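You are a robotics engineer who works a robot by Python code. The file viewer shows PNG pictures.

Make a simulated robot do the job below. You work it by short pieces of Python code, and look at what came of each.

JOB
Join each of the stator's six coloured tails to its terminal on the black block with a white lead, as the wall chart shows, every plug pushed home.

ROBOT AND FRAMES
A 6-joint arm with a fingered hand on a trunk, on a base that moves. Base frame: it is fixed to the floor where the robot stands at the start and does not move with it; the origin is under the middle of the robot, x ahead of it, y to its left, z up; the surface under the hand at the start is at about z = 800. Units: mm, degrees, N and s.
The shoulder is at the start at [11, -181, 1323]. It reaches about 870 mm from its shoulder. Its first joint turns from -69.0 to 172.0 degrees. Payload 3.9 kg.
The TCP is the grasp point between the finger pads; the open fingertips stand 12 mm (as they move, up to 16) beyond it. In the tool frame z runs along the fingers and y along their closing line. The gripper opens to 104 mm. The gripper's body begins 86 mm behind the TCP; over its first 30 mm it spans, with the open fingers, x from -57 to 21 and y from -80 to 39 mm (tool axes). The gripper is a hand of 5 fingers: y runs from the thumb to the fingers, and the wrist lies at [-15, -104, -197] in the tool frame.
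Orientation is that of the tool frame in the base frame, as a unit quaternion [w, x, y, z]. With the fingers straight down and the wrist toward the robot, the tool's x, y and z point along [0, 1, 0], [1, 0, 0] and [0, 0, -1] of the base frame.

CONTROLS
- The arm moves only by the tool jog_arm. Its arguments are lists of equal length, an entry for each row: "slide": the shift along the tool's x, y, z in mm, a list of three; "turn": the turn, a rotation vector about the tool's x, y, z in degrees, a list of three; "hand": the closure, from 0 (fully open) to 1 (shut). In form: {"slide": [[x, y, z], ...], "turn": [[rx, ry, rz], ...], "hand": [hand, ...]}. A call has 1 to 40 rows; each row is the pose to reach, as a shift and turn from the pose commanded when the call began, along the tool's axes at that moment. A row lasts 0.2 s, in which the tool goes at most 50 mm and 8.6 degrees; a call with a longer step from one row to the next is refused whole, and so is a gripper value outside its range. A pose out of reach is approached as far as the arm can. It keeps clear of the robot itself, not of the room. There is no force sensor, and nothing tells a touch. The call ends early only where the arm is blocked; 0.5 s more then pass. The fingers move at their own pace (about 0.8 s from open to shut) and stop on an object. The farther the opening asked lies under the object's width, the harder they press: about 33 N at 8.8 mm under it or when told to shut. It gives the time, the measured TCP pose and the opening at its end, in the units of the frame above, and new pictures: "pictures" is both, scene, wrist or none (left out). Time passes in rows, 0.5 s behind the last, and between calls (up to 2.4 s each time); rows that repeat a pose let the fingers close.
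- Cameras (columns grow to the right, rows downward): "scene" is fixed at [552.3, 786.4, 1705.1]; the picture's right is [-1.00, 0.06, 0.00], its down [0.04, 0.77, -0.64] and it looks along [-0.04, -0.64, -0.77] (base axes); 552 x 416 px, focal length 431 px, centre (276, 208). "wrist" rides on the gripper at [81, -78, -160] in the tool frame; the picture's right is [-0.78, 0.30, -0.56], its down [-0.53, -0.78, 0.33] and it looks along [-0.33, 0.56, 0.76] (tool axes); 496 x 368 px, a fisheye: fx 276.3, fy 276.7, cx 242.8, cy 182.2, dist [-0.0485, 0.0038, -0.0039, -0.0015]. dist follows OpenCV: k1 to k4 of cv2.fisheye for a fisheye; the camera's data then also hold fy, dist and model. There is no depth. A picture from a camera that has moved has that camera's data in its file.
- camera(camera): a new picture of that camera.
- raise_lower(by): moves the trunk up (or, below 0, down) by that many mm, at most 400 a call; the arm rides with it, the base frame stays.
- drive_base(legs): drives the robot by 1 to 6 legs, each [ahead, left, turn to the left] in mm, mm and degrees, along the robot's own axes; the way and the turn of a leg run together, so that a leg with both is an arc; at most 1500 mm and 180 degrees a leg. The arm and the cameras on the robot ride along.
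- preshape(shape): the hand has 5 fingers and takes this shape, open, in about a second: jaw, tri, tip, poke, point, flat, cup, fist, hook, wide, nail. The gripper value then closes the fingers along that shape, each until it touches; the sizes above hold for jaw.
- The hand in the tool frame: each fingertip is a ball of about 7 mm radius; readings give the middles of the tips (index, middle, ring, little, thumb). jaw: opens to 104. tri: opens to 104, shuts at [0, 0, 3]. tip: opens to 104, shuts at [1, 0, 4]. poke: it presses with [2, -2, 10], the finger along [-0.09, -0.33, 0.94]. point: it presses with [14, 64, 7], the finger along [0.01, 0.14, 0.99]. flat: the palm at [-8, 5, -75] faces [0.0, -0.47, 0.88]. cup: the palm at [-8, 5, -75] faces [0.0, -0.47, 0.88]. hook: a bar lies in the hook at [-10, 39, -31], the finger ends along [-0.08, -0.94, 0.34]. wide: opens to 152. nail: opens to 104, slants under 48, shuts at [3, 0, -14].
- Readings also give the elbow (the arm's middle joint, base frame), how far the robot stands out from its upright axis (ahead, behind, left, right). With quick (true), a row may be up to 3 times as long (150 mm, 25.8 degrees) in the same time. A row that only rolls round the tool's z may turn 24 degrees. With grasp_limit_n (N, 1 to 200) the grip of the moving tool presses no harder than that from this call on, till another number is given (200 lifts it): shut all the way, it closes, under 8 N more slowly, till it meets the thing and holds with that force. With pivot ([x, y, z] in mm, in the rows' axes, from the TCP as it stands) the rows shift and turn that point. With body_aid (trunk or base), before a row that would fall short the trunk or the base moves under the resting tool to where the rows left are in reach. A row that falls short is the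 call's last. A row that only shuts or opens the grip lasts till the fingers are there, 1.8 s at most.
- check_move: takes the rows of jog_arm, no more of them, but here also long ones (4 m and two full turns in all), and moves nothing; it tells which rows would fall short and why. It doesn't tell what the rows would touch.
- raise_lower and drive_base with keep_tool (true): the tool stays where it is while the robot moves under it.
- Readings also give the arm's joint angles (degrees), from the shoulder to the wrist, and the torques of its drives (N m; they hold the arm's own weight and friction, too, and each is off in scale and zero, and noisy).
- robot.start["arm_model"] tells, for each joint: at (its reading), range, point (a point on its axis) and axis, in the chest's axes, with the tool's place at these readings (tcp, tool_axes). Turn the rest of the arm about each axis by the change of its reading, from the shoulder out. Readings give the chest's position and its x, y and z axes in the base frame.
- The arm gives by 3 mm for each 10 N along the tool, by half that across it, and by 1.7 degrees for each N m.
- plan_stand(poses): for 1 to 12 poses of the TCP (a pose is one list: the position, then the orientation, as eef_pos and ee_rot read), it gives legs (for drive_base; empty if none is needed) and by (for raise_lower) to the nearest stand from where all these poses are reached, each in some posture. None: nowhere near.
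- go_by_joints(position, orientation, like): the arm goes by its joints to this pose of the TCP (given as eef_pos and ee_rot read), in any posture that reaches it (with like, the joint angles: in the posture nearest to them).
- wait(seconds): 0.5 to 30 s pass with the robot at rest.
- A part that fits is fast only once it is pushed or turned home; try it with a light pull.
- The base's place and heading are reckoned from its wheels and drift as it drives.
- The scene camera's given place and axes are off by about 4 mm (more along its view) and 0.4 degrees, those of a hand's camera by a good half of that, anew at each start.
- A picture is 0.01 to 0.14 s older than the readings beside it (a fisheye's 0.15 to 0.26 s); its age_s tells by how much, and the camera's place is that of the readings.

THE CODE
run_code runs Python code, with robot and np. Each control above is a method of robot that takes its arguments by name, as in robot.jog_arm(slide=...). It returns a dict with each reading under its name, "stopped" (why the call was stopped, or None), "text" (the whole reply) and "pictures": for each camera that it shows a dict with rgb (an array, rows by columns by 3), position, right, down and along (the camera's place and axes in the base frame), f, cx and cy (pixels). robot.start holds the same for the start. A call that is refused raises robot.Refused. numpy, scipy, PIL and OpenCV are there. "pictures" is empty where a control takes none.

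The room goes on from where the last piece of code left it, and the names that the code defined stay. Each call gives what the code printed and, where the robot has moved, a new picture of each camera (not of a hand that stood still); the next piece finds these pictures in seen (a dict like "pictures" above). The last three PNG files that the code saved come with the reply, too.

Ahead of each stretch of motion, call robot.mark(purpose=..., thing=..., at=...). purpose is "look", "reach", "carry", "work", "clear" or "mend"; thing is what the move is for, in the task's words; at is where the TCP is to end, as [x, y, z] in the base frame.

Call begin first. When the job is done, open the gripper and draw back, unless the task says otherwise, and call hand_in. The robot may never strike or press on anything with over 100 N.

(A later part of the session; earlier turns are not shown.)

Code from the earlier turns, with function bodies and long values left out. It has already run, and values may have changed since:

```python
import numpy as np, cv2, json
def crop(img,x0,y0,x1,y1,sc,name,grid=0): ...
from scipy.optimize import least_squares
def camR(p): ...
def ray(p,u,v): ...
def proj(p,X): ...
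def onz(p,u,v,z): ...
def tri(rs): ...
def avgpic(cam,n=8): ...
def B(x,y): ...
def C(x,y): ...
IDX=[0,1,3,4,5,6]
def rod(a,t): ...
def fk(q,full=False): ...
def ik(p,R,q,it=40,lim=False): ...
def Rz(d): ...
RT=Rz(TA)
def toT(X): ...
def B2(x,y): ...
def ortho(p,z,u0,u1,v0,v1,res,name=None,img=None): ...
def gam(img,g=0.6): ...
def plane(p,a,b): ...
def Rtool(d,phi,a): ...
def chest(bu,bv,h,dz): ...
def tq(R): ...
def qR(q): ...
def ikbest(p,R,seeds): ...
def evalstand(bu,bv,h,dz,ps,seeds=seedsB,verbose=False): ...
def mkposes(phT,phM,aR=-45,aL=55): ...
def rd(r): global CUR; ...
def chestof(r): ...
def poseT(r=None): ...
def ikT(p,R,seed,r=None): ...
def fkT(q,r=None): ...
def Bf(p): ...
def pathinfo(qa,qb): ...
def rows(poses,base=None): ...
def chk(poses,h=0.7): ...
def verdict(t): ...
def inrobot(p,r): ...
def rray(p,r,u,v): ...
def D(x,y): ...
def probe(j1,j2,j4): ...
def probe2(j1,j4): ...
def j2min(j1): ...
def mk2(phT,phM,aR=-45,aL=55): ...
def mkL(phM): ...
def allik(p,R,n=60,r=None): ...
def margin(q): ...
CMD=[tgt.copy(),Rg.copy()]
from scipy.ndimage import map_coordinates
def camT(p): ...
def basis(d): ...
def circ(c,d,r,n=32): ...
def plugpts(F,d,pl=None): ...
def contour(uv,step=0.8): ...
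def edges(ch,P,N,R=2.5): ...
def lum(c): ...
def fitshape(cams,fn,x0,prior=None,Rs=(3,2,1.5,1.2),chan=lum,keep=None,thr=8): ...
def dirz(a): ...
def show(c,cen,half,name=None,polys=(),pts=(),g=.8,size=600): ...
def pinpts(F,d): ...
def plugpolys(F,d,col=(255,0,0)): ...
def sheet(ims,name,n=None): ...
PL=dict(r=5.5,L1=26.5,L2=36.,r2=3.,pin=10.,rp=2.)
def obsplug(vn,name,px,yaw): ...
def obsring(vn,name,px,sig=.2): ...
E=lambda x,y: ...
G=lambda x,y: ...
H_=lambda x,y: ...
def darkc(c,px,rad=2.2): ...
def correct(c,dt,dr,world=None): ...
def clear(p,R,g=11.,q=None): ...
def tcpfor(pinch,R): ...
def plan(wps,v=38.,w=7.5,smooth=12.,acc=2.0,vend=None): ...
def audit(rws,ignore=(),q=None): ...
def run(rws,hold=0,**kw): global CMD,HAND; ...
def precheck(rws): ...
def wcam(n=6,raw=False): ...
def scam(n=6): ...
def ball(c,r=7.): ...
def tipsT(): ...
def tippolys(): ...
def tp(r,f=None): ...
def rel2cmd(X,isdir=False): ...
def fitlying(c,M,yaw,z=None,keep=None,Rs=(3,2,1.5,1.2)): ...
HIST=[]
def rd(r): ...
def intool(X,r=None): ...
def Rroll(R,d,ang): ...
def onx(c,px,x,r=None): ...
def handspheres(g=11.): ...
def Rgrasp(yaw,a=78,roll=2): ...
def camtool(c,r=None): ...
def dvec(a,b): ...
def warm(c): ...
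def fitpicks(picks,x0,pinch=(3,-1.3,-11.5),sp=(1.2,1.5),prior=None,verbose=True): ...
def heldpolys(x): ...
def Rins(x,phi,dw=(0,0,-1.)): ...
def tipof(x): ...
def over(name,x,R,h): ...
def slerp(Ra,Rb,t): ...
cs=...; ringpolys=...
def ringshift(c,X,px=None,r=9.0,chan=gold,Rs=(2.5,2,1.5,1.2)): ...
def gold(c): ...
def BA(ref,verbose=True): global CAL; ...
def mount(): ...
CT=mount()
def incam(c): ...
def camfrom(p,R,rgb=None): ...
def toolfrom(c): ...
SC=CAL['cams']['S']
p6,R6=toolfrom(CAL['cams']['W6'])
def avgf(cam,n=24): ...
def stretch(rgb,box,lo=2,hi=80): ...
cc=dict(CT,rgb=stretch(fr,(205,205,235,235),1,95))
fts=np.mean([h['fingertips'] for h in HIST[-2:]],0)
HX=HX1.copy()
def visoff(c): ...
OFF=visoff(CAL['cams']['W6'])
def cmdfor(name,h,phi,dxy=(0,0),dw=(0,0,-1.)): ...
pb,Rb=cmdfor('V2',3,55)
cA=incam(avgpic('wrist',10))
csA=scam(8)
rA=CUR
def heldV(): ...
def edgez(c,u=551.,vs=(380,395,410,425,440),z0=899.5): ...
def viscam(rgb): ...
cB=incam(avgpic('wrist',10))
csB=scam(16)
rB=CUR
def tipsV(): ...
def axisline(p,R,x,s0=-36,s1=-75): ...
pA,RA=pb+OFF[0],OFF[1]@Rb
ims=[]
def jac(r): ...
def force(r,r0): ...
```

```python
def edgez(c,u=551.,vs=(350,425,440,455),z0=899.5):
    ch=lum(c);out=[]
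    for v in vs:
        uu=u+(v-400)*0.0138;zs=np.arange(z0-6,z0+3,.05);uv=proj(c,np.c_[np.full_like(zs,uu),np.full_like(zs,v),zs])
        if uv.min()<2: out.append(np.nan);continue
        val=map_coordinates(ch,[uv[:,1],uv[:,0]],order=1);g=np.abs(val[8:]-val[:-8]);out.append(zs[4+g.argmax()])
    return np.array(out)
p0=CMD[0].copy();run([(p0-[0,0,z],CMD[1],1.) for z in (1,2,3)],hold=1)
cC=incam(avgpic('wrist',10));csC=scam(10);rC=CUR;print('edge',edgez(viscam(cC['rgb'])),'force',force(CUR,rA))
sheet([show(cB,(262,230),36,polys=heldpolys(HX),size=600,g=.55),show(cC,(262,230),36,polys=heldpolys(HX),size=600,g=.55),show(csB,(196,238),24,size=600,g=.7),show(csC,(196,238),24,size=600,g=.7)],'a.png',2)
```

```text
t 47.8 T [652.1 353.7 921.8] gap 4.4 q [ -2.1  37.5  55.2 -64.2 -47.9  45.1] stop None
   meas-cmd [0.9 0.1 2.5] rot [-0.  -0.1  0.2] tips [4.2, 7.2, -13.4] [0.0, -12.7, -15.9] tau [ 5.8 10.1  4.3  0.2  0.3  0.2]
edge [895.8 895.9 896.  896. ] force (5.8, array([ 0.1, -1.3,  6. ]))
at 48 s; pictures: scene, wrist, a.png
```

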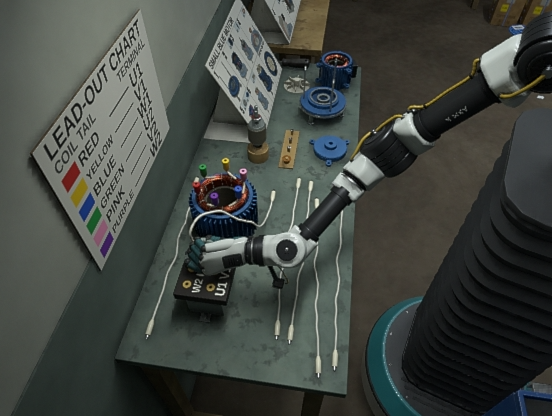

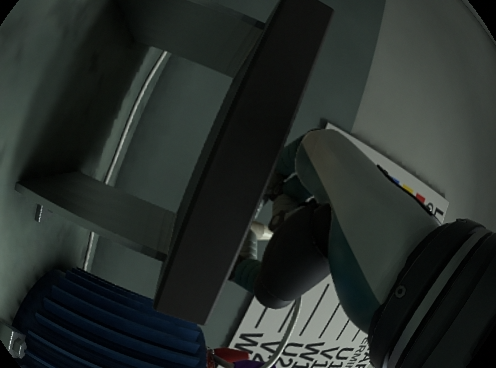

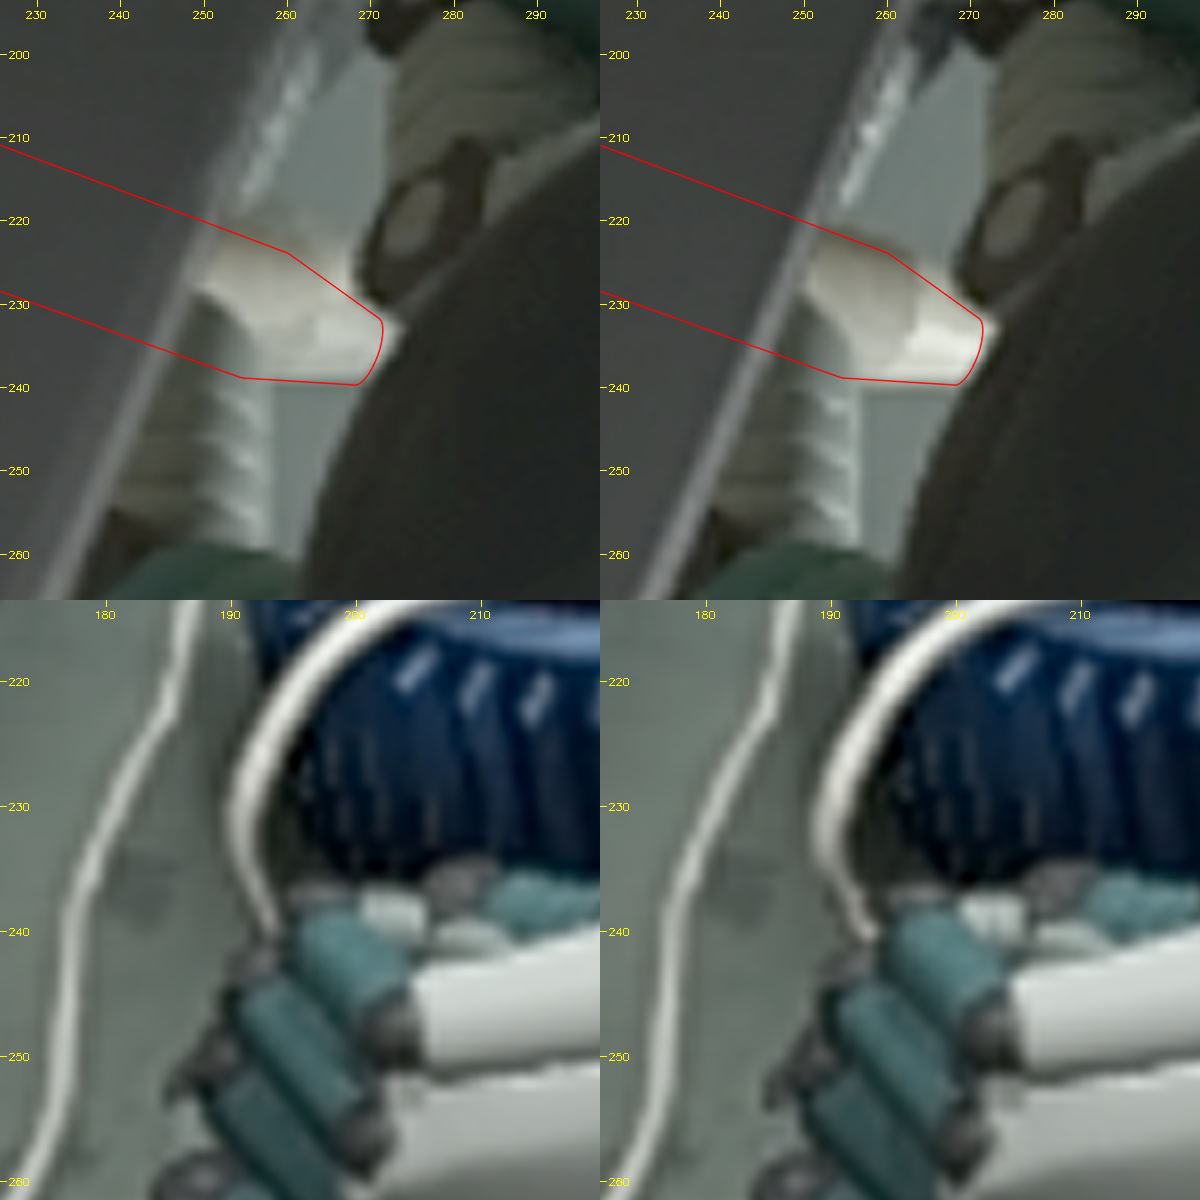

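```python
def vis(name,x,phi,h=5,s=10):
    R=Rins(x,phi);p=over(name,x,R,h);H=handspheres(8);X=p+H[:,:3]@R.T
    t=p+R@(x[:3]+s*dvec(x[3],x[4]));d=SC['position']-t;d/=np.linalg.norm(d)
    a=np.clip((X-t)@d,0,None);dist=np.linalg.norm(X-t-a[:,None]*d,axis=1)-H[:,3]
    return round(float(dist.min()),1),int(dist.argmin())
for a_,g_ in ((86,14),(78,20),(65,20)):
    x=np.r_[np.array([3,-1.5,-10.5])+g_*dvec(a_,0),a_,0]
    print(a_,g_)
    for nm in ('V2','U1','purple','pink'):
        print('  ',nm,{phi:vis(nm,x,phi,s=8)[0] for phi in (-30,-15,0,15,30,55,70,80,90,100,110,130,150)})
```

```text
86 14
   V2 {-30: -2.9, -15: 0.1, 0: 2.5, 15: -3.8, 30: -4.8, 55: -6.5, 70: -6.9, 80: -1.1, 90: -2.6, 100: -4.1, 110: -4.1, 130: -0.8, 150: 3.4}
   U1 {-30: -3.5, -15: -1.2, 0: 1.4, 15: -4.7, 30: -7.1, 55: -7.2, 70: -4.9, 80: -2.0, 90: -4.1, 100: -6.1, 110: -5.8, 130: -1.5, 150: 2.6}
   purple {-30: -0.4, -15: 3.4, 0: 2.7, 15: -4.7, 30: -1.1, 55: -6.7, 70: -7.4, 80: -3.6, 90: -4.1, 100: -6.6, 110: -3.5, 130: 2.5, 150: 6.4}
   pink {-30: 2.1, -15: 5.1, 0: -0.4, 15: -4.5, 30: -7.4, 55: -3.7, 70: -6.2, 80: -2.2, 90: -5.0, 100: -4.1, 110: -0.9, 130: 4.6, 150: 8.2}
78 20
   V2 {-30: -1.7, -15: 2.8, 0: 5.6, 15: -2.8, 30: -2.4, 55: -6.8, 70: -3.7, 80: -7.6, 90: -3.1, 100: -5.3, 110: -5.7, 130: 1.2, 150: 5.7}
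   U1 {-30: -2.4, -15: 1.6, 0: 3.2, 15: -5.7, 30: -4.6, 55: -5.1, 70: -5.4, 80: -3.0, 90: -2.2, 100: -4.9, 110: -4.7, 130: 0.1, 150: 4.2}
   purple {-30: 0.8, -15: 5.7, 0: -5.4, 15: -11.1, 30: -8.4, 55: -5.5, 70: -4.0, 80: -3.0, 90: -3.4, 100: -7.3, 110: -2.5, 130: 5.1, 150: 9.5}
   pink {-30: 0.2, -15: -2.8, 0: -10.5, 15: -12.6, 30: -12.2, 55: -6.9, 70: -1.6, 80: -4.7, 90: -5.0, 100: -3.8, 110: 0.8, 130: 8.0, 150: 11.7}
65 20
   V2 {-30: -0.7, -15: 3.7, 0: -10.5, 15: -17.6, 30: -12.8, 55: -9.3, 70: -8.6, 80: -5.4, 90: -5.9, 100: -4.6, 110: -5.8, 130: 0.8, 150: 5.5}
   U1 {-30: -1.7, -15: 2.4, 0: -1.7, 15: -10.2, 30: -14.4, 55: -6.8, 70: -3.6, 80: -6.2, 90: -5.7, 100: -4.9, 110: -5.3, 130: -0.1, 150: 4.0}
   purple {-30: -3.4, -15: -13.9, 0: -19.2, 15: -11.4, 30: -7.7, 55: -6.0, 70: -1.8, 80: -1.3, 90: -5.3, 100: -6.7, 110: -3.0, 130: 4.9, 150: 9.5}
   pink {-30: -5.9, -15: -24.5, 0: -11.2, 15: -15.3, 30: -16.1, 55: -1.5, 70: -1.3, 80: -4.9, 90: -5.4, 100: -3.8, 110: 0.5, 130: 7.9, 150: 11.6}
at 48 s; pictures: none, as the robot has not moved
```

```python
robot.mark(purpose='mend',thing="plug that missed terminal V2",at=Bf(CMD[0]+[0,0,24]))
run(plan([(CMD[0]+[0,0,24],CMD[1],1.)],v=9),hold=1)
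def frames(cam,n): return np.array([robot.camera(camera=cam)['pictures'][cam]['rgb'] for _ in range(n)]).astype(float)
fs=frames('wrist',24);print([round(float(np.abs(f-fs[-1])[200:250,205:275].mean()),2) for f in fs[::3]])
fD=fs[4:].mean(0);csD=scam(12);rD=CUR
cD=dict(CT,rgb=fD.astype(np.uint8));print(edgez(viscam(cD['rgb'])))
ccD=dict(CT,rgb=stretch(fD,(205,205,235,235),1,95))
pD,RD=CMD[0]+OFF[0],OFF[1]@CMD[1]
sheet([show(ccD,(219,219),16,size=600,g=1),show(cD,(240,222),36,polys=heldpolys(HX),size=600,g=.6),show(csD,(193,232),16,polys=axisline(pD,RD,HX),size=600,g=.7)],'a.png')
```

```text
t 49.2 T [650.7 355.4 942. ] gap 4.9 q [ -4.5  39.3  61.6 -58.6 -50.4  40.2] stop None
   meas-cmd [-0.5  1.9 -1.3] rot [-0.1 -0.  -0. ] tips [2.3, 9.2, -12.6] [4.7, -12.9, -15.7] tau [ 6.4 14.5  5.6 -0.5 -0.8 -0. ]
[1.49, 6.35, 6.56, 2.78, 1.27, 8.22, 7.0, 1.25]
[899.6 899.6 899.6   nan]
at 49 s; pictures: scene, wrist, a.png
```

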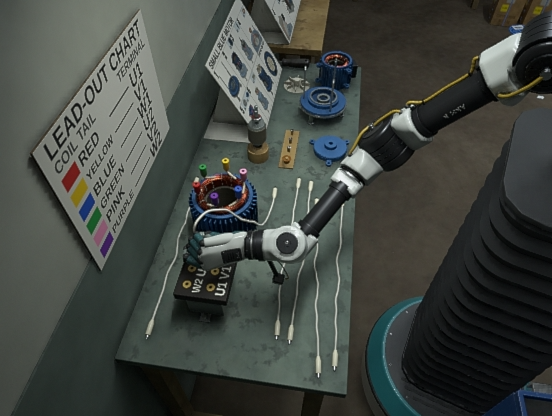

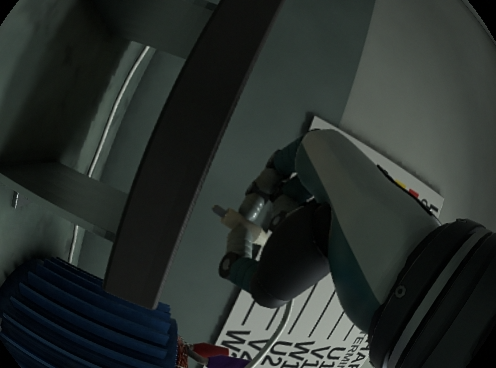

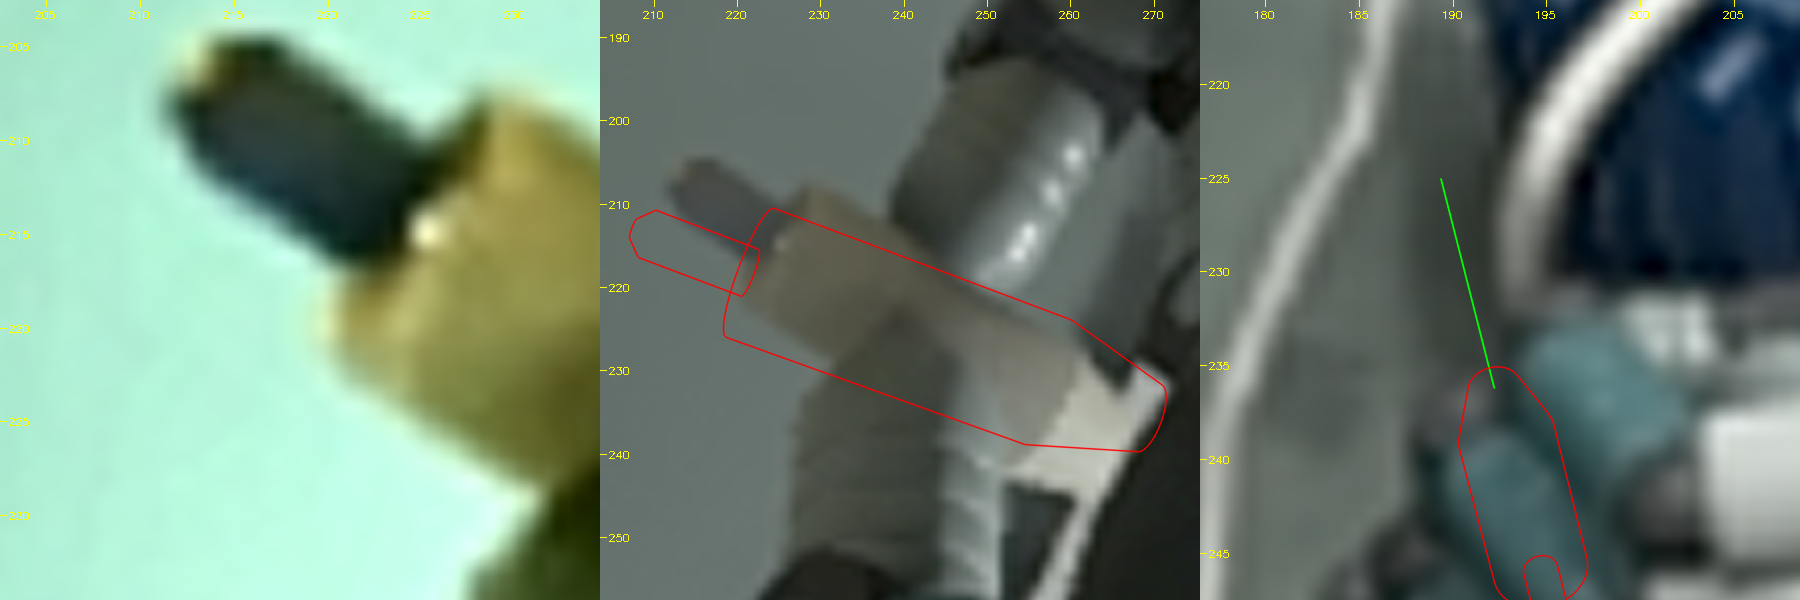

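```python
ims=[show(dict(CT,rgb=f.astype(np.uint8)),(243,228),40,size=400,g=.55) for f in fs[:12]]
sheet(ims,'a.png',4)
print([round(float(f[200:250,205:275].mean()),1) for f in fs])
r_=robot.camera(camera='wrist');print(r_['text'],r_['taken'],r_['pictures']['wrist']['age_s'])
```

```text
[50.3, 55.2, 52.7, 55.3, 50.4, 54.6, 55.5, 51.1, 51.6, 51.7, 49.8, 52.8, 50.1, 50.1, 52.5, 57.2, 48.9, 46.6, 56.0, 50.6, 59.7, 47.9, 52.2, 49.0]
taken  0.17
at 49 s; pictures: a.png
```

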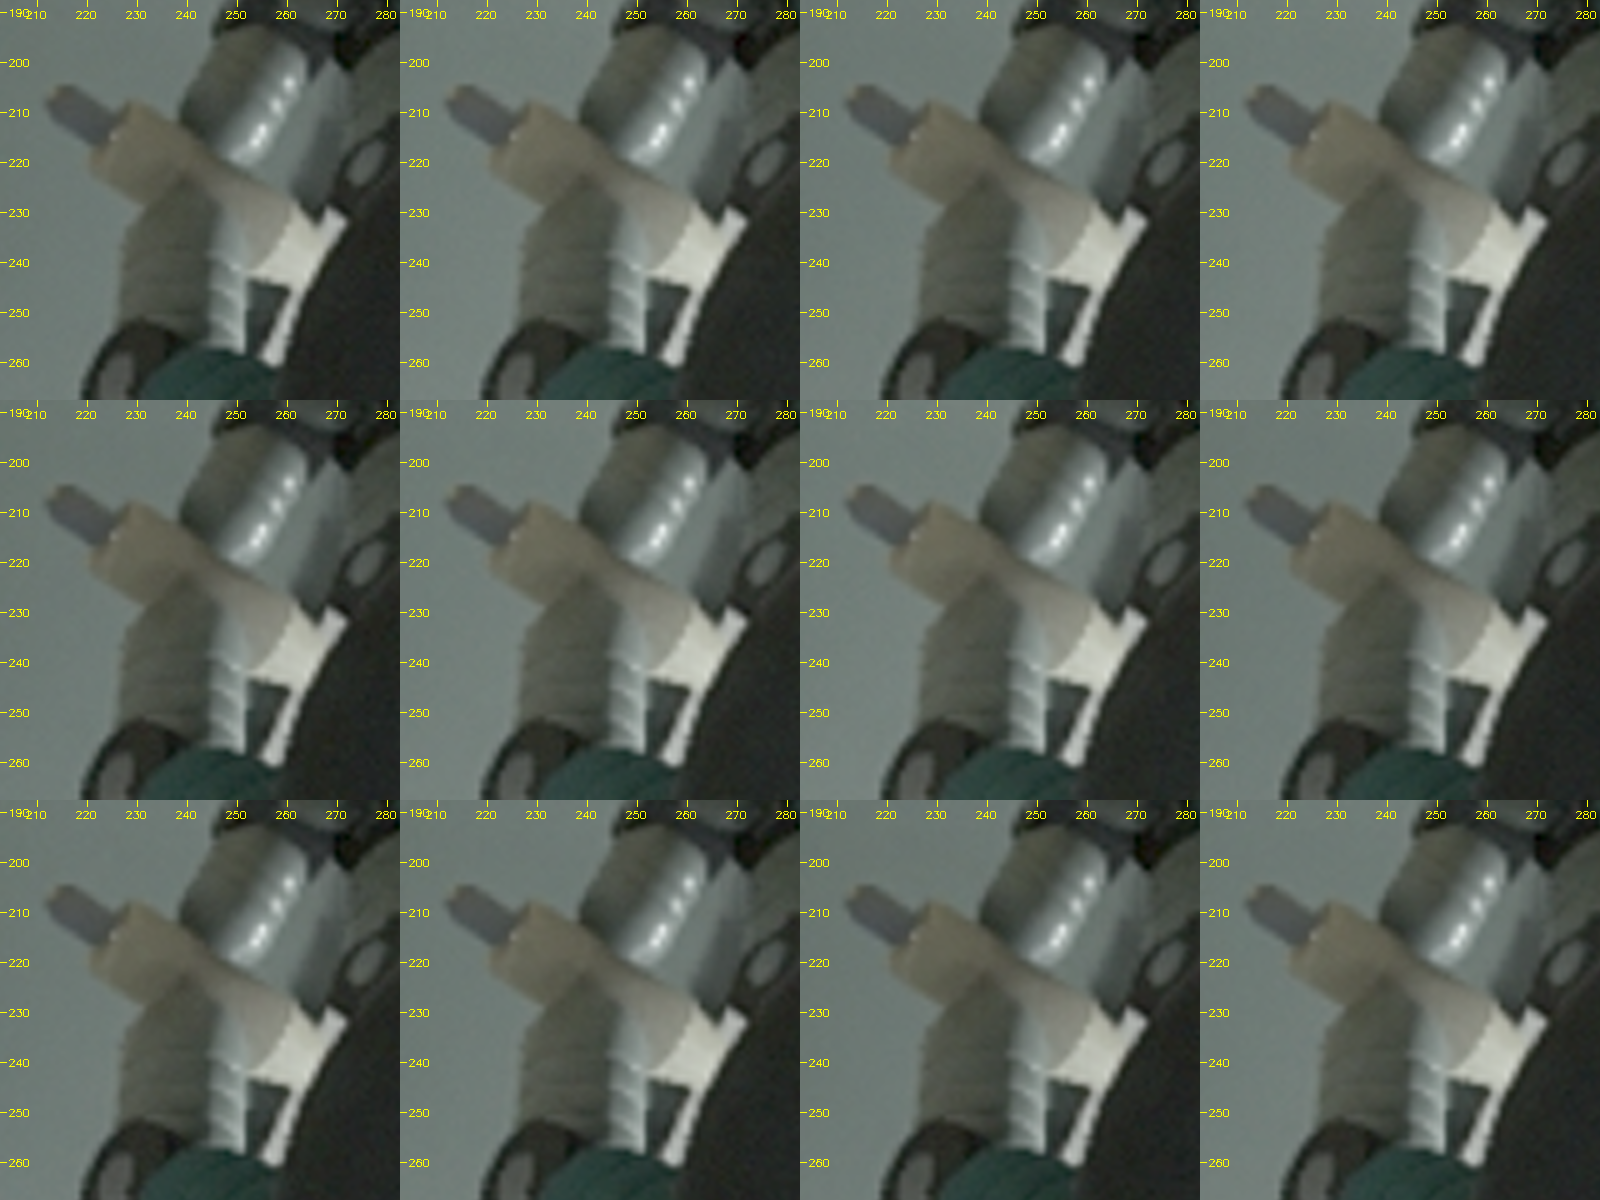

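```python
def fitpicks(picks,x0,pinch=(3,-1.3,-11.5),sp=(1.2,1.5),prior=None,verbose=True):
    def res(x):
        F=x[:3];d=dvec(x[3],x[4]);o=[]
        for c,k,px,sg in picks:
            if k in('side','pinside','axis'):
                oo,rr=ray(c,*px);n=np.cross(rr,d);n/=np.linalg.norm(n);dist=(F-oo)@n;mmpx=np.linalg.norm(F-oo)/c['f']
                o.append([((dist if k=='axis' else abs(dist)-(PL['r'] if k=='side' else PL['rp'])))/mmpx/sg])
            elif k in('rim','rim2'):
                uv=proj(c,circ(F-d*(PL['L1'] if k=='rim2' else 0),d,PL['r'],360));i=np.linalg.norm(uv-px,axis=1).argmin();t=uv[(i+1)%360]-uv[i-1];t/=np.linalg.norm(t)
                o.append([(t[0]*(px[1]-uv[i,1])-t[1]*(px[0]-uv[i,0]))/sg])
            else: o.append((proj(c,F+d*dict(tip=PL['pin'],face=0,rear=-PL['L2'])[k])-px)/sg)
        e=np.array(pinch)-F;e=e-d*(e@d);o.append([e[1]/sp[0],np.cross(d,[0,1,0])@e/sp[1]])
        if prior is not None: o.append((x-prior[0])/prior[1])
        return np.concatenate(o)
    so=least_squares(res,np.array(x0,float),loss='soft_l1',f_scale=2,diff_step=1e-3);x=so.x;d=dvec(x[3],x[4])
    if verbose: print('held',x,'+-',np.sqrt(np.diag(np.linalg.pinv(so.jac.T@so.jac))),'tip',x[:3]+10*d,'grip from face',round((x[:3]-pinch)@d,1),'res',so.fun)
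    return x
PL['rp']=2.35
def heldpolys(x): 
    d=dvec(x[3],x[4]);return plugpolys(x[:3],d)+[(circ(x[:3],d,PL['r']),(255,128,0)),(circ(x[:3]-d*PL['L1'],d,PL['r']),(255,128,0))]
stD=camtool(csD,dict(eef_pos=RT@pD,ee_rot=tq(RT@RD)))
pk=[(CT,'tip',(212.4,206.2),.35),(CT,'pinside',(221,206.6),.3),(CT,'pinside',(217,214.3),.3),(CT,'side',(232,208.6),.3),(CT,'side',(226,225.4),.3),(CT,'side',(252,243),.4),(CT,'side',(256,223.6),.4),(CT,'rim',(226.4,214.4),.3),(CT,'rim',(226.4,209.2),.3),(CT,'rim',(220.0,218.3),.3),(CT,'rim',(223,219),.4)]
HXD=fitpicks(pk,[15.5,-1,-9,83,6],pinch=(3.5,-2.8,-10.3),sp=(.7,1.))
sheet([show(ccD,(222,217),16,polys=heldpolys(HXD),size=600,g=1),show(dict(CT,rgb=stretch(fD,(205,200,265,245),1,92)),(242,225),36,polys=heldpolys(HXD),size=600,g=1),show(csD,(193,232),16,polys=axisline(pD,RD,HXD),size=600,g=.7)],'a.png')
print(pD+RD@tipof(HXD)-CAL['pts']['V2'],np.degrees(RD@dvec(*HXD[3:])))
```

```text
held [16.9 -1.8 -9.3 84.   5.7] +- [0.3 0.4 0.8 1.3 0.9] tip [26.8 -0.8 -8.3] grip from face 13.5 res [-0.6 -1.3  2.3  2.7  1.7  0.9  2.   4.1 -0.4 -0.3  0.9 -0.1  0.5  0.4]
[-0.2  5.6 18.1] [  0.3  13.1 -55.8]
at 49 s; pictures: a.png
```

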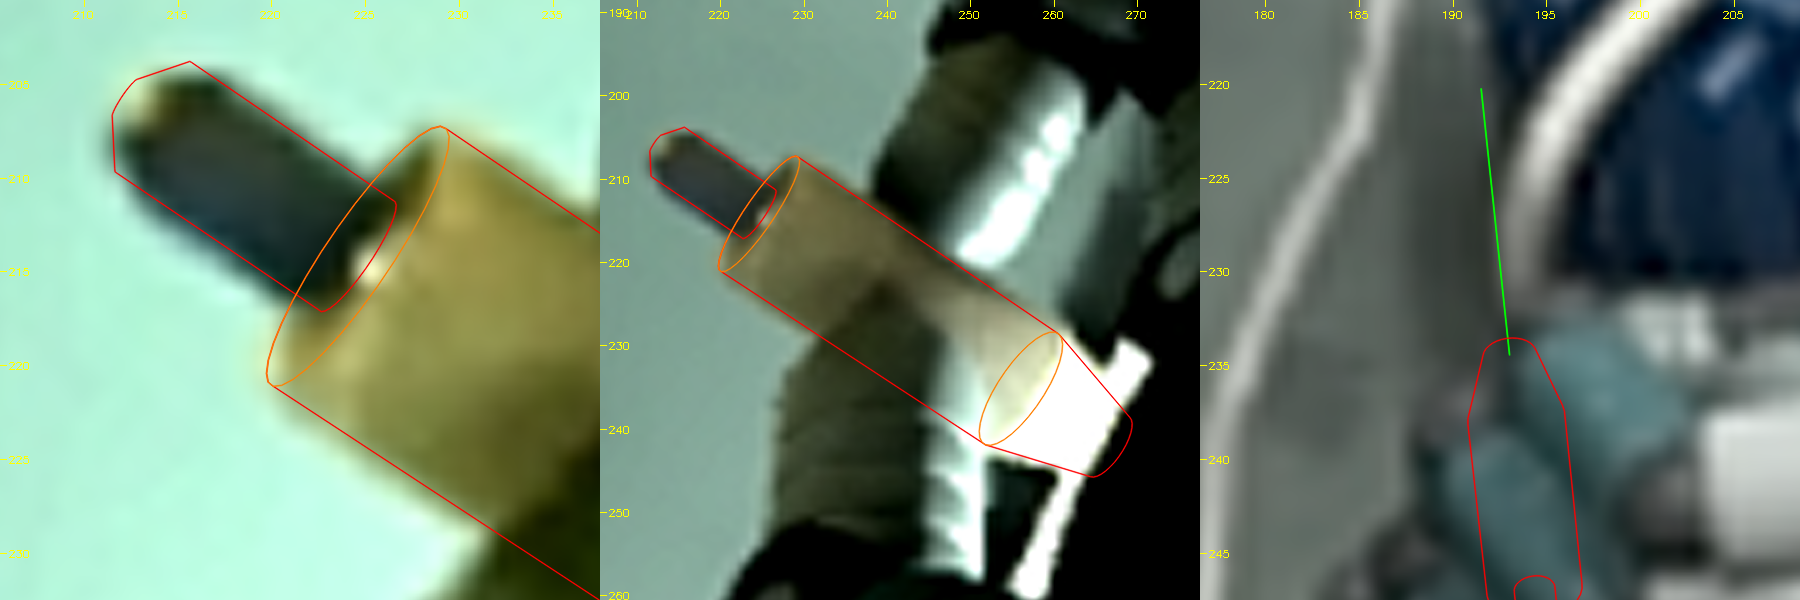

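```python
PL['r']=5.9;PL['rp']=2.55
HXD=fitpicks(pk,HXD,pinch=(3.5,-2.8,-10.3),sp=(.7,1.))
def planeview(c,u,v0,v1,z0,z1,res):
    VV,ZZ=np.meshgrid(np.arange(v1,v0,-res),np.arange(z1,z0,-res));m=proj(c,np.stack([u+(VV-400)*.0138,VV,ZZ],-1)).astype(np.float32)
    im=cv2.remap(gam(c['rgb'],.5),m[...,0],m[...,1],cv2.INTER_CUBIC)
    for v in range(int(v0//10+1)*10,int(v1),10): x=int((v1-v)/res);cv2.line(im,(x,0),(x,im.shape[0]),(255,255,0),1);cv2.putText(im,str(v),(x+2,12),0,.35,(255,255,0),1)
    for z in range(int(z0//10+1)*10,int(z1),10): y=int((z1-z)/res);cv2.line(im,(0,y),(im.shape[1],y),(255,255,0),1);cv2.putText(im,str(z),(2,y-2),0,.35,(255,255,0),1)
    return im
cams_=[CAL['cams']['W5'],CAL['cams']['W7'],CAL['cams']['W6'],camfrom(pA,RA,cA['rgb']),camfrom(pD,RD,cD['rgb'])]
sheet([planeview(c_,551.,322,352,872,908,.1) for c_ in cams_]+[planeview(c_,551.,452,482,872,908,.1) for c_ in cams_],'a.png',5)
sheet([planeview(c_,771.,160,260,1000,1080,.2) for c_ in cams_[2:]],'b.png')
```

```text
held [16.6 -1.4 -8.7 82.7  5.9] +- [0.3 0.4 0.8 1.2 0.7] tip [26.5 -0.4 -7.4] grip from face 13.3 res [-0.7 -1.   1.5  1.6 -0.4 -0.8  1.4  1.9 -0.2 -0.4  1.  -0.2  0.   0.1]
at 49 s; pictures: a.png, b.png
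```

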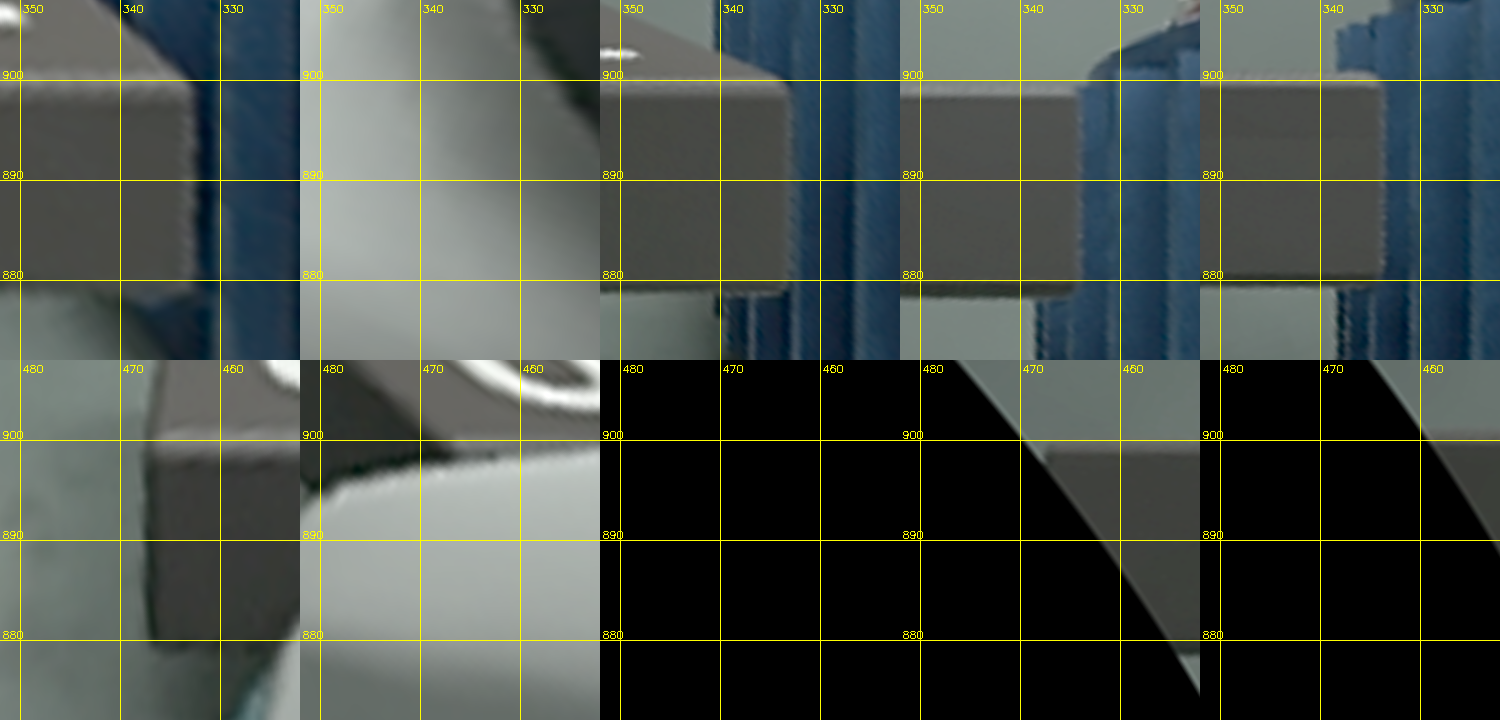

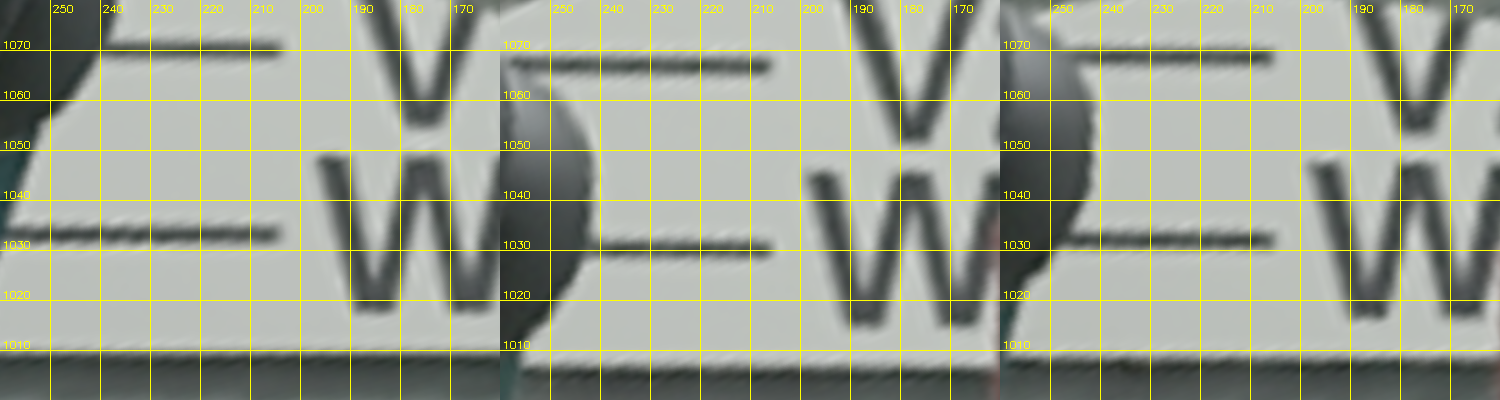

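```python
OFF=(np.array([0,.9,-.4]),OFF[1]);HX=HXD.copy()
def cmdv(name,h,phi,av,bv,dxy=(0,0),x=None):
    x=HX if x is None else x
    R=Rins(np.r_[x[:3],av,bv],phi);p=over(name,x,R,h)+np.r_[dxy,0];return p-OFF[0],OFF[1].T@R
robot.mark(purpose='mend',thing="plug into terminal V2",at=Bf(cmdv('V2',-10,55,76,4)[0]))
pa,Ra=cmdv('V2',12,55,75,4,(.3,0));pb,Rb=cmdv('V2',4,55,75,4,(.3,0))
rw=plan([(pa,Ra,1.),(pb,Rb,1.)],v=8,w=3,smooth=2,acc=2);audit(rw+[(pb-[0,0,17],Rb,1.)]);run(rw,hold=1)
def snap(n=12):
    global fW,cW,cS
    fW=frames('wrist',n).mean(0);cW=dict(CT,rgb=fW.astype(np.uint8));cS=scam(6);SN.append(dict(w=cW,s=cS,r=CUR,cmd=[CMD[0].copy(),CMD[1].copy()]))
SN=[];snap();rA=CUR
cv_=viscam(cW['rgb']);pE,RE_=CMD[0]+OFF[0],OFF[1]@CMD[1]
sheet([show(cv_,(228,218),36,polys=heldV()+ringpolys(['V2','W1']),size=600,g=.55),cv2.resize(planeview(cv_,551.,318,354,872,908,.1),(600,600)),show(cS,(193,236),16,polys=axisline(pE,RE_,HX),size=600,g=.7)],'a.png')
```

```text
8 rows; joint margins [ 61.6  32.3  31.1 106.2  65.3 132.4] end q [ -0.9  37.4  56.1 -53.4 -46.   30.1] | near: {'block': (5.2, 'row7', 's6')}
t 51.7 T [653.2 351.7 929.5] gap 4.8 q [ -3.1  39.1  62.  -48.7 -48.9  25.9] stop None
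   meas-cmd [-0.5 -0.2  0.9] rot [ 0.1 -0.  -0. ] tips [2.3, 9.2, -12.6] [3.1, -13.3, -16.0] tau [ 6.3 14.5  5.7 -0.6 -0.6 -0.1]
at 52 s; pictures: scene, wrist, a.png
```

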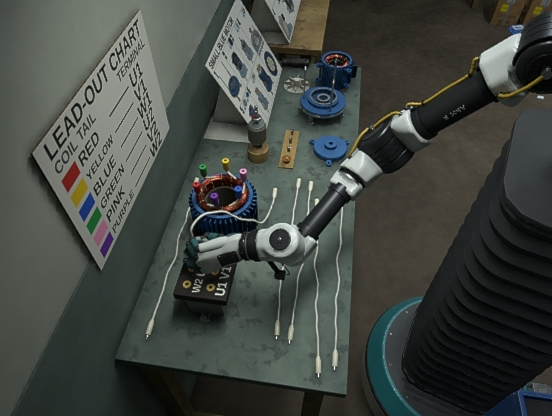

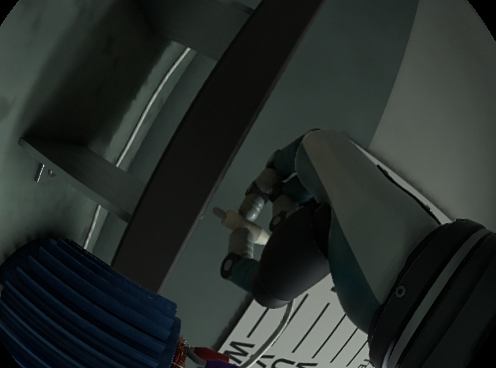

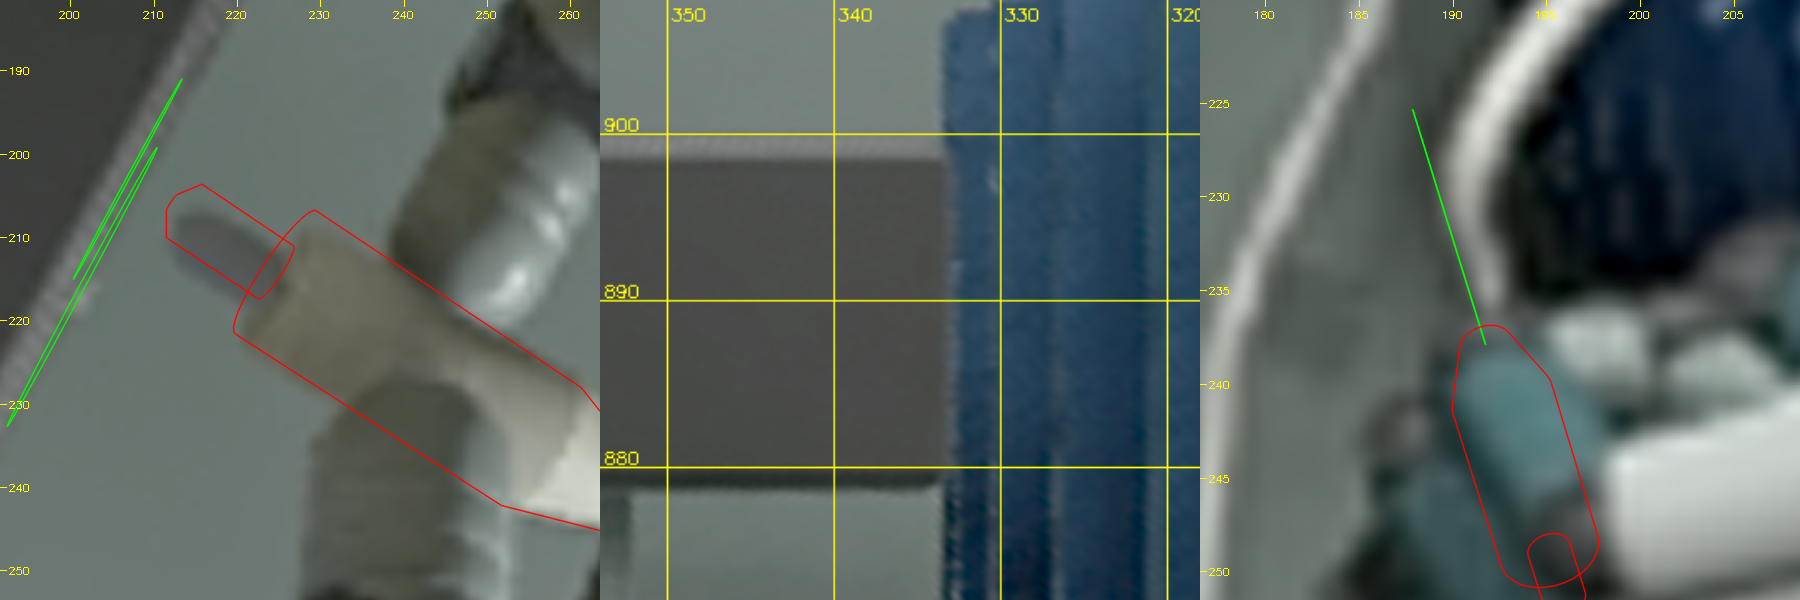

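```python
ims=[show(cW,(240,225),32,polys=heldpolys(HX),size=450,g=.55)]
for i in range(3):
    r=rd(robot.wait(seconds=0.5+0.07*i));print(r['fingertips'][0],r['fingertips'][4]);snap(6);ims.append(show(cW,(240,225),32,polys=heldpolys(HX),size=450,g=.55))
sheet(ims,'a.png')
```

```text
t 52.2 T [653.2 351.5 929.4] gap 4.8 q [ -3.1  39.1  62.  -48.7 -48.9  25.9] stop None
[2.3, 9.2, -12.6] [3.1, -13.3, -16.0]
t 52.8 T [653.1 351.4 929.3] gap 4.8 q [ -3.1  39.1  62.  -48.7 -48.9  25.9] stop None
[2.3, 9.2, -12.6] [3.1, -13.3, -16.0]
t 53.4 T [653.1 351.5 929.2] gap 4.8 q [ -3.1  39.1  62.  -48.7 -48.9  25.9] stop None
[2.3, 9.2, -12.6] [3.1, -13.3, -16.0]
at 53 s; pictures: scene, wrist, a.png
```

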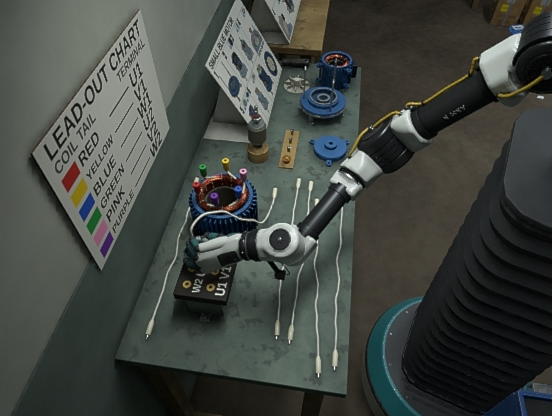

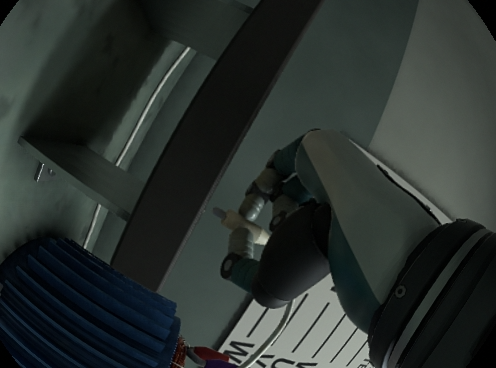

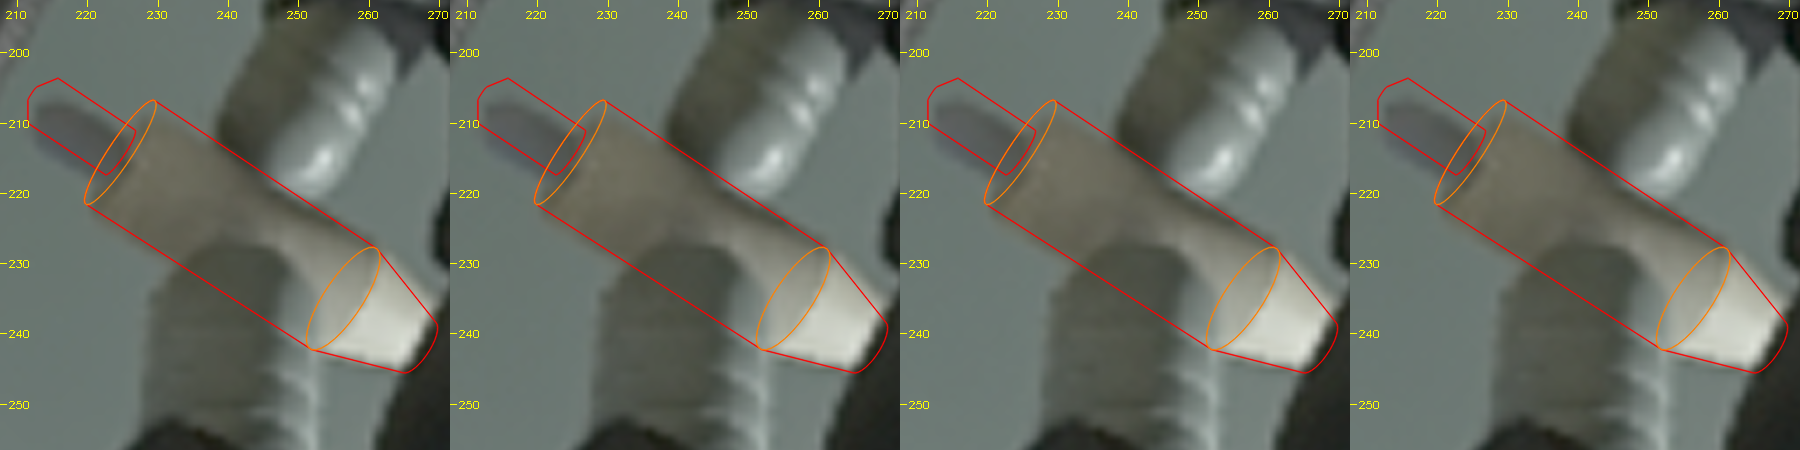

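```python
snap(24)
def zoomheld(x=None,name='a.png',cen=(223,217)):
    pl=heldpolys(x) if x is not None else ()
    a=dict(CT,rgb=stretch(fW,(cen[0]-14,cen[1]-14,cen[0]+12,cen[1]+14),1,95));b=dict(CT,rgb=stretch(fW,(210,200,265,245),1,93))
    p,R=CMD[0]+OFF[0],OFF[1]@CMD[1];xx=HX if x is None else x
    sheet([show(a,cen,16,polys=pl,size=640,g=1),show(b,(cen[0]+20,cen[1]+9),32,polys=pl,size=640,g=1),show(cS,proj(cS,p+R@(xx[:3]-40*dvec(*xx[3:]))),16,polys=axisline(p,R,xx),size=640,g=.7)],name)
zoomheld()
```

```text
at 53 s; pictures: a.png
```

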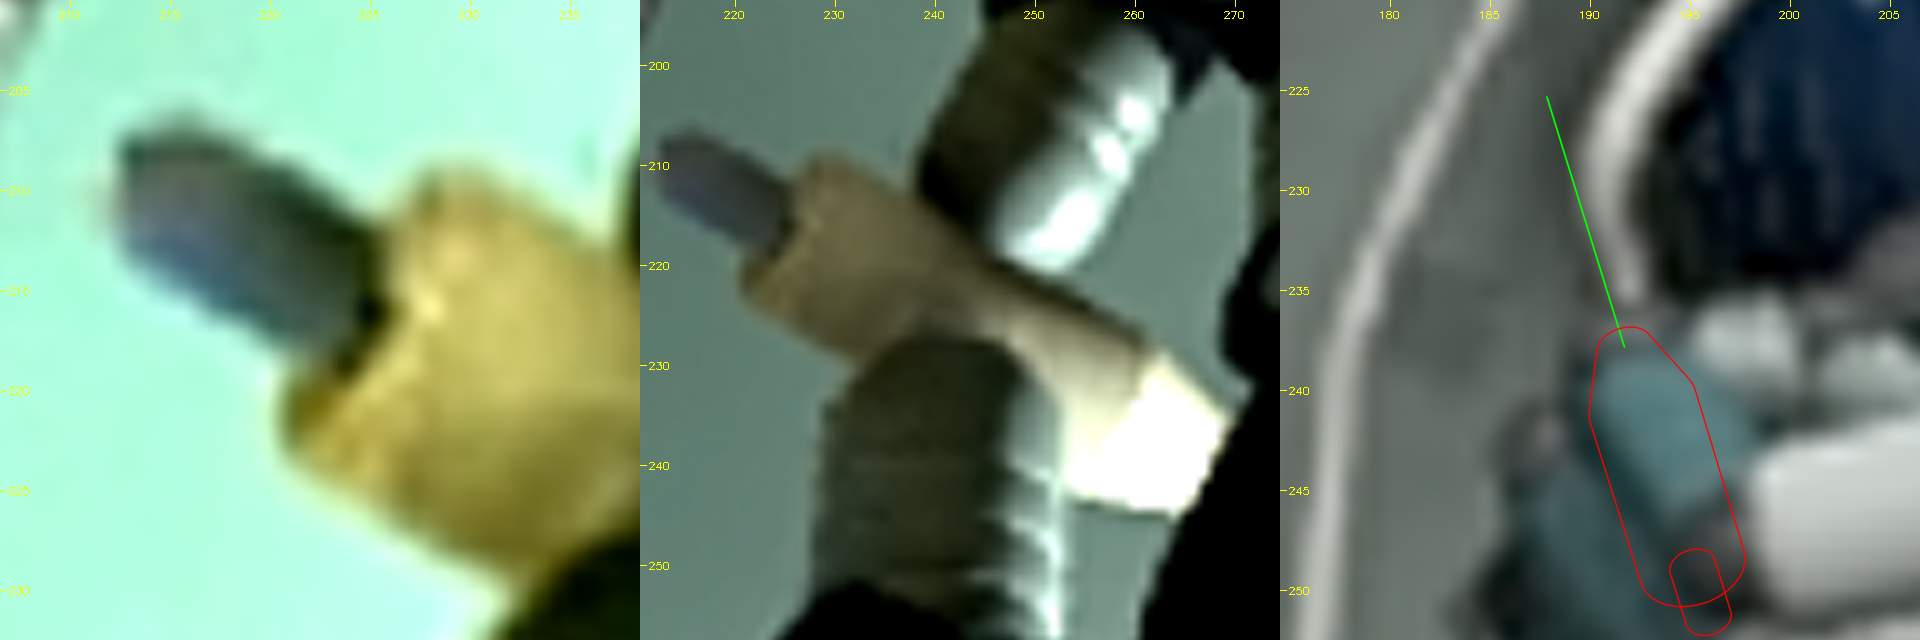

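```python
def scenetool():
    p,R=CMD[0]+OFF[0],OFF[1]@CMD[1];return camtool(cS,dict(eef_pos=RT@p,ee_rot=tq(RT@R)))
def report(x,name):
    p,R=CMD[0]+OFF[0],OFF[1]@CMD[1];print('tip - socket',p+R@tipof(x)-CAL['pts'][name],'lean',np.degrees(R@dvec(*x[3:]))[:2])
pk=[(CT,'tip',(212.2,208.8),.35),(CT,'pinside',(221,208.8),.3),(CT,'pinside',(217.5,215.9),.3),(CT,'side',(234,210.8),.3),(CT,'side',(226,226),.3),(CT,'side',(252.5,242.6),.4),(CT,'side',(257,225.3),.4),(CT,'rim',(227.3,216),.5),(CT,'rim',(226,210.7),.3),(CT,'rim',(220.4,220),.3),(CT,'rim2',(259.5,234.5),.6)]
x1=fitpicks(pk,HX,pinch=(3.0,-2.8,-10.3),sp=(.7,1.));report(x1,'V2')
x2=fitpicks(pk+[(scenetool(),'axis',(192.0,235.3),.3)],HX,pinch=(3.0,-2.8,-10.3),sp=(.7,1.));report(x2,'V2')
zoomheld(x2)
```

```text
held [15.9 -2.2 -8.4 84.8  2.4] +- [0.3 0.5 0.9 1.6 0.9] tip [25.8 -1.8 -7.5] grip from face 13.0 res [ 0.3 -2.1  0.3  0.3  0.6 -2.2  0.7 -0.3 -0.2 -0.4  0.1 -1.5 -0.  -0.7]
tip - socket [-0.4 -1.2  4.8] lean [-8.8  4.3]
held [16.2 -2.4 -8.7 81.3  4.5] +- [0.3 0.5 0.9 1.7 1. ] tip [26.  -1.6 -7.2] grip from face 13.3 res [-0.6 -3.   0.   0.5  0.5 -2.3  0.1 -0.3  1.4  0.6  0.8 -2.1  2.7  0.9  0.5]
tip - socket [-0.1 -1.1  4.5] lean [-4.8  4. ]
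at 53 s; pictures: a.png
```

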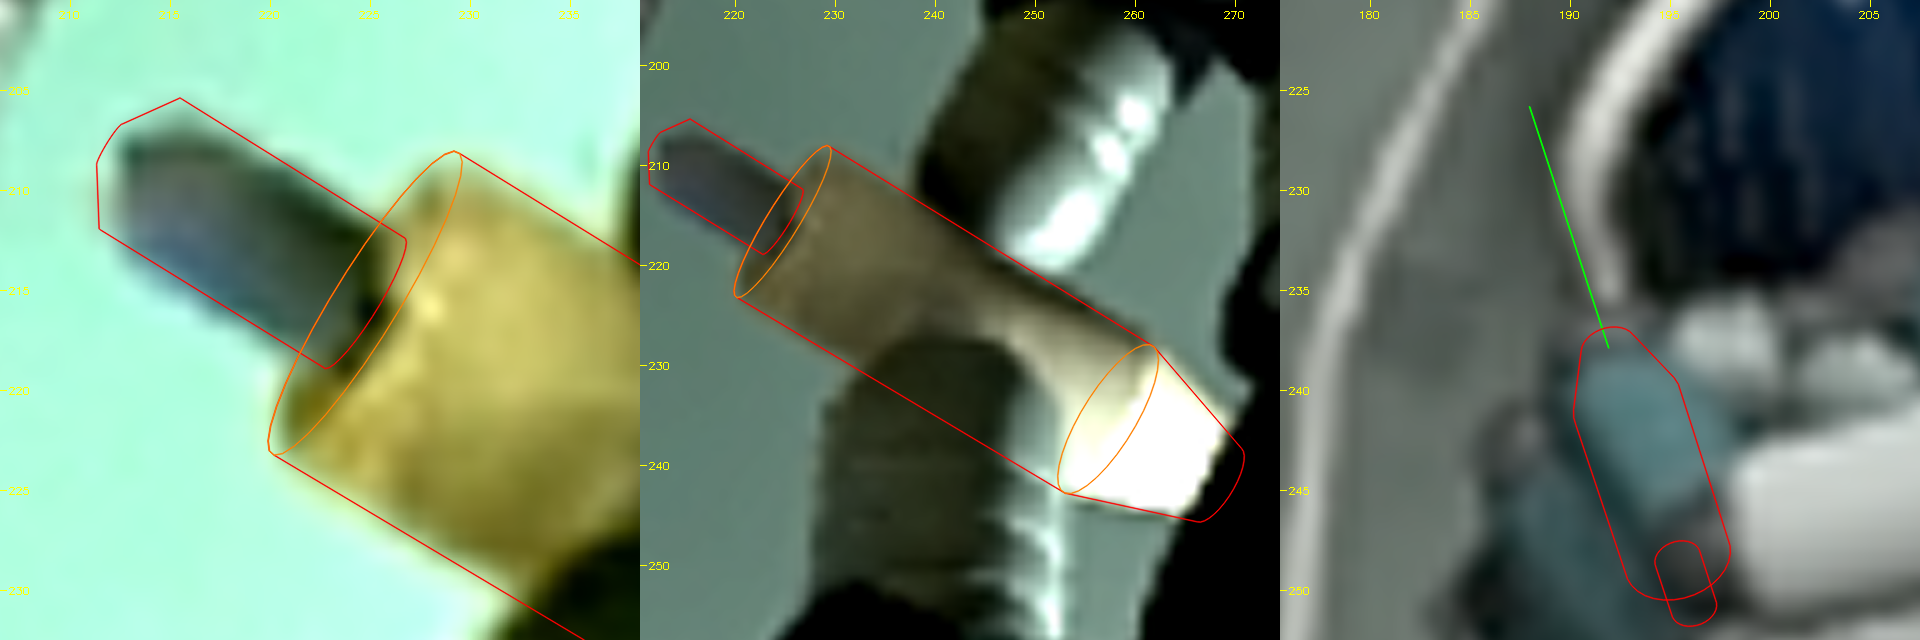

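```python
HX=x1.copy();rA=CUR
robot.mark(purpose='work',thing="push the plug home in terminal V2",at=Bf(CMD[0]+[1.6,1.3,-16]))
p0=CMD[0]+[1.6,1.3,0]
run([(p0-[0,0,z],CMD[1],1.) for z in (.5,1.5,3,4.5,6,7.2,8)],hold=1)
def look(name='a.png',sock='V2',ref=None):
    snap(10);cv_=viscam(cW['rgb']);p,R=CMD[0]+OFF[0],OFF[1]@CMD[1]
    print('edge',edgez(cv_),'force',force(CUR,ref or rA))
    sheet([show(cv_,(238,224),34,polys=heldpolys(HX) and heldV()+ringpolys([sock]),size=700,g=.55),show(cS,proj(cS,p+R@(HX[:3]-40*dvec(*HX[3:]))),22,polys=axisline(p,R,HX),size=700,g=.7)],name)
look()
```

```text
t 55.4 T [656.8 354.6 921.6] gap 4.9 q [ -1.5  38.3  59.  -50.8 -47.4  27.5] stop None
   meas-cmd [1.6 1.5 1. ] rot [-0.1  0.  -0. ] tips [4.7, 7.4, -12.9] [2.6, -12.4, -16.6] tau [ 5.8 12.3  4.1 -0.2 -0.5  0.1]
edge [897.8 899.2 897.8 897.9] force (3.4, array([-0.4,  0.9,  3.3]))
at 55 s; pictures: scene, wrist, a.png
```

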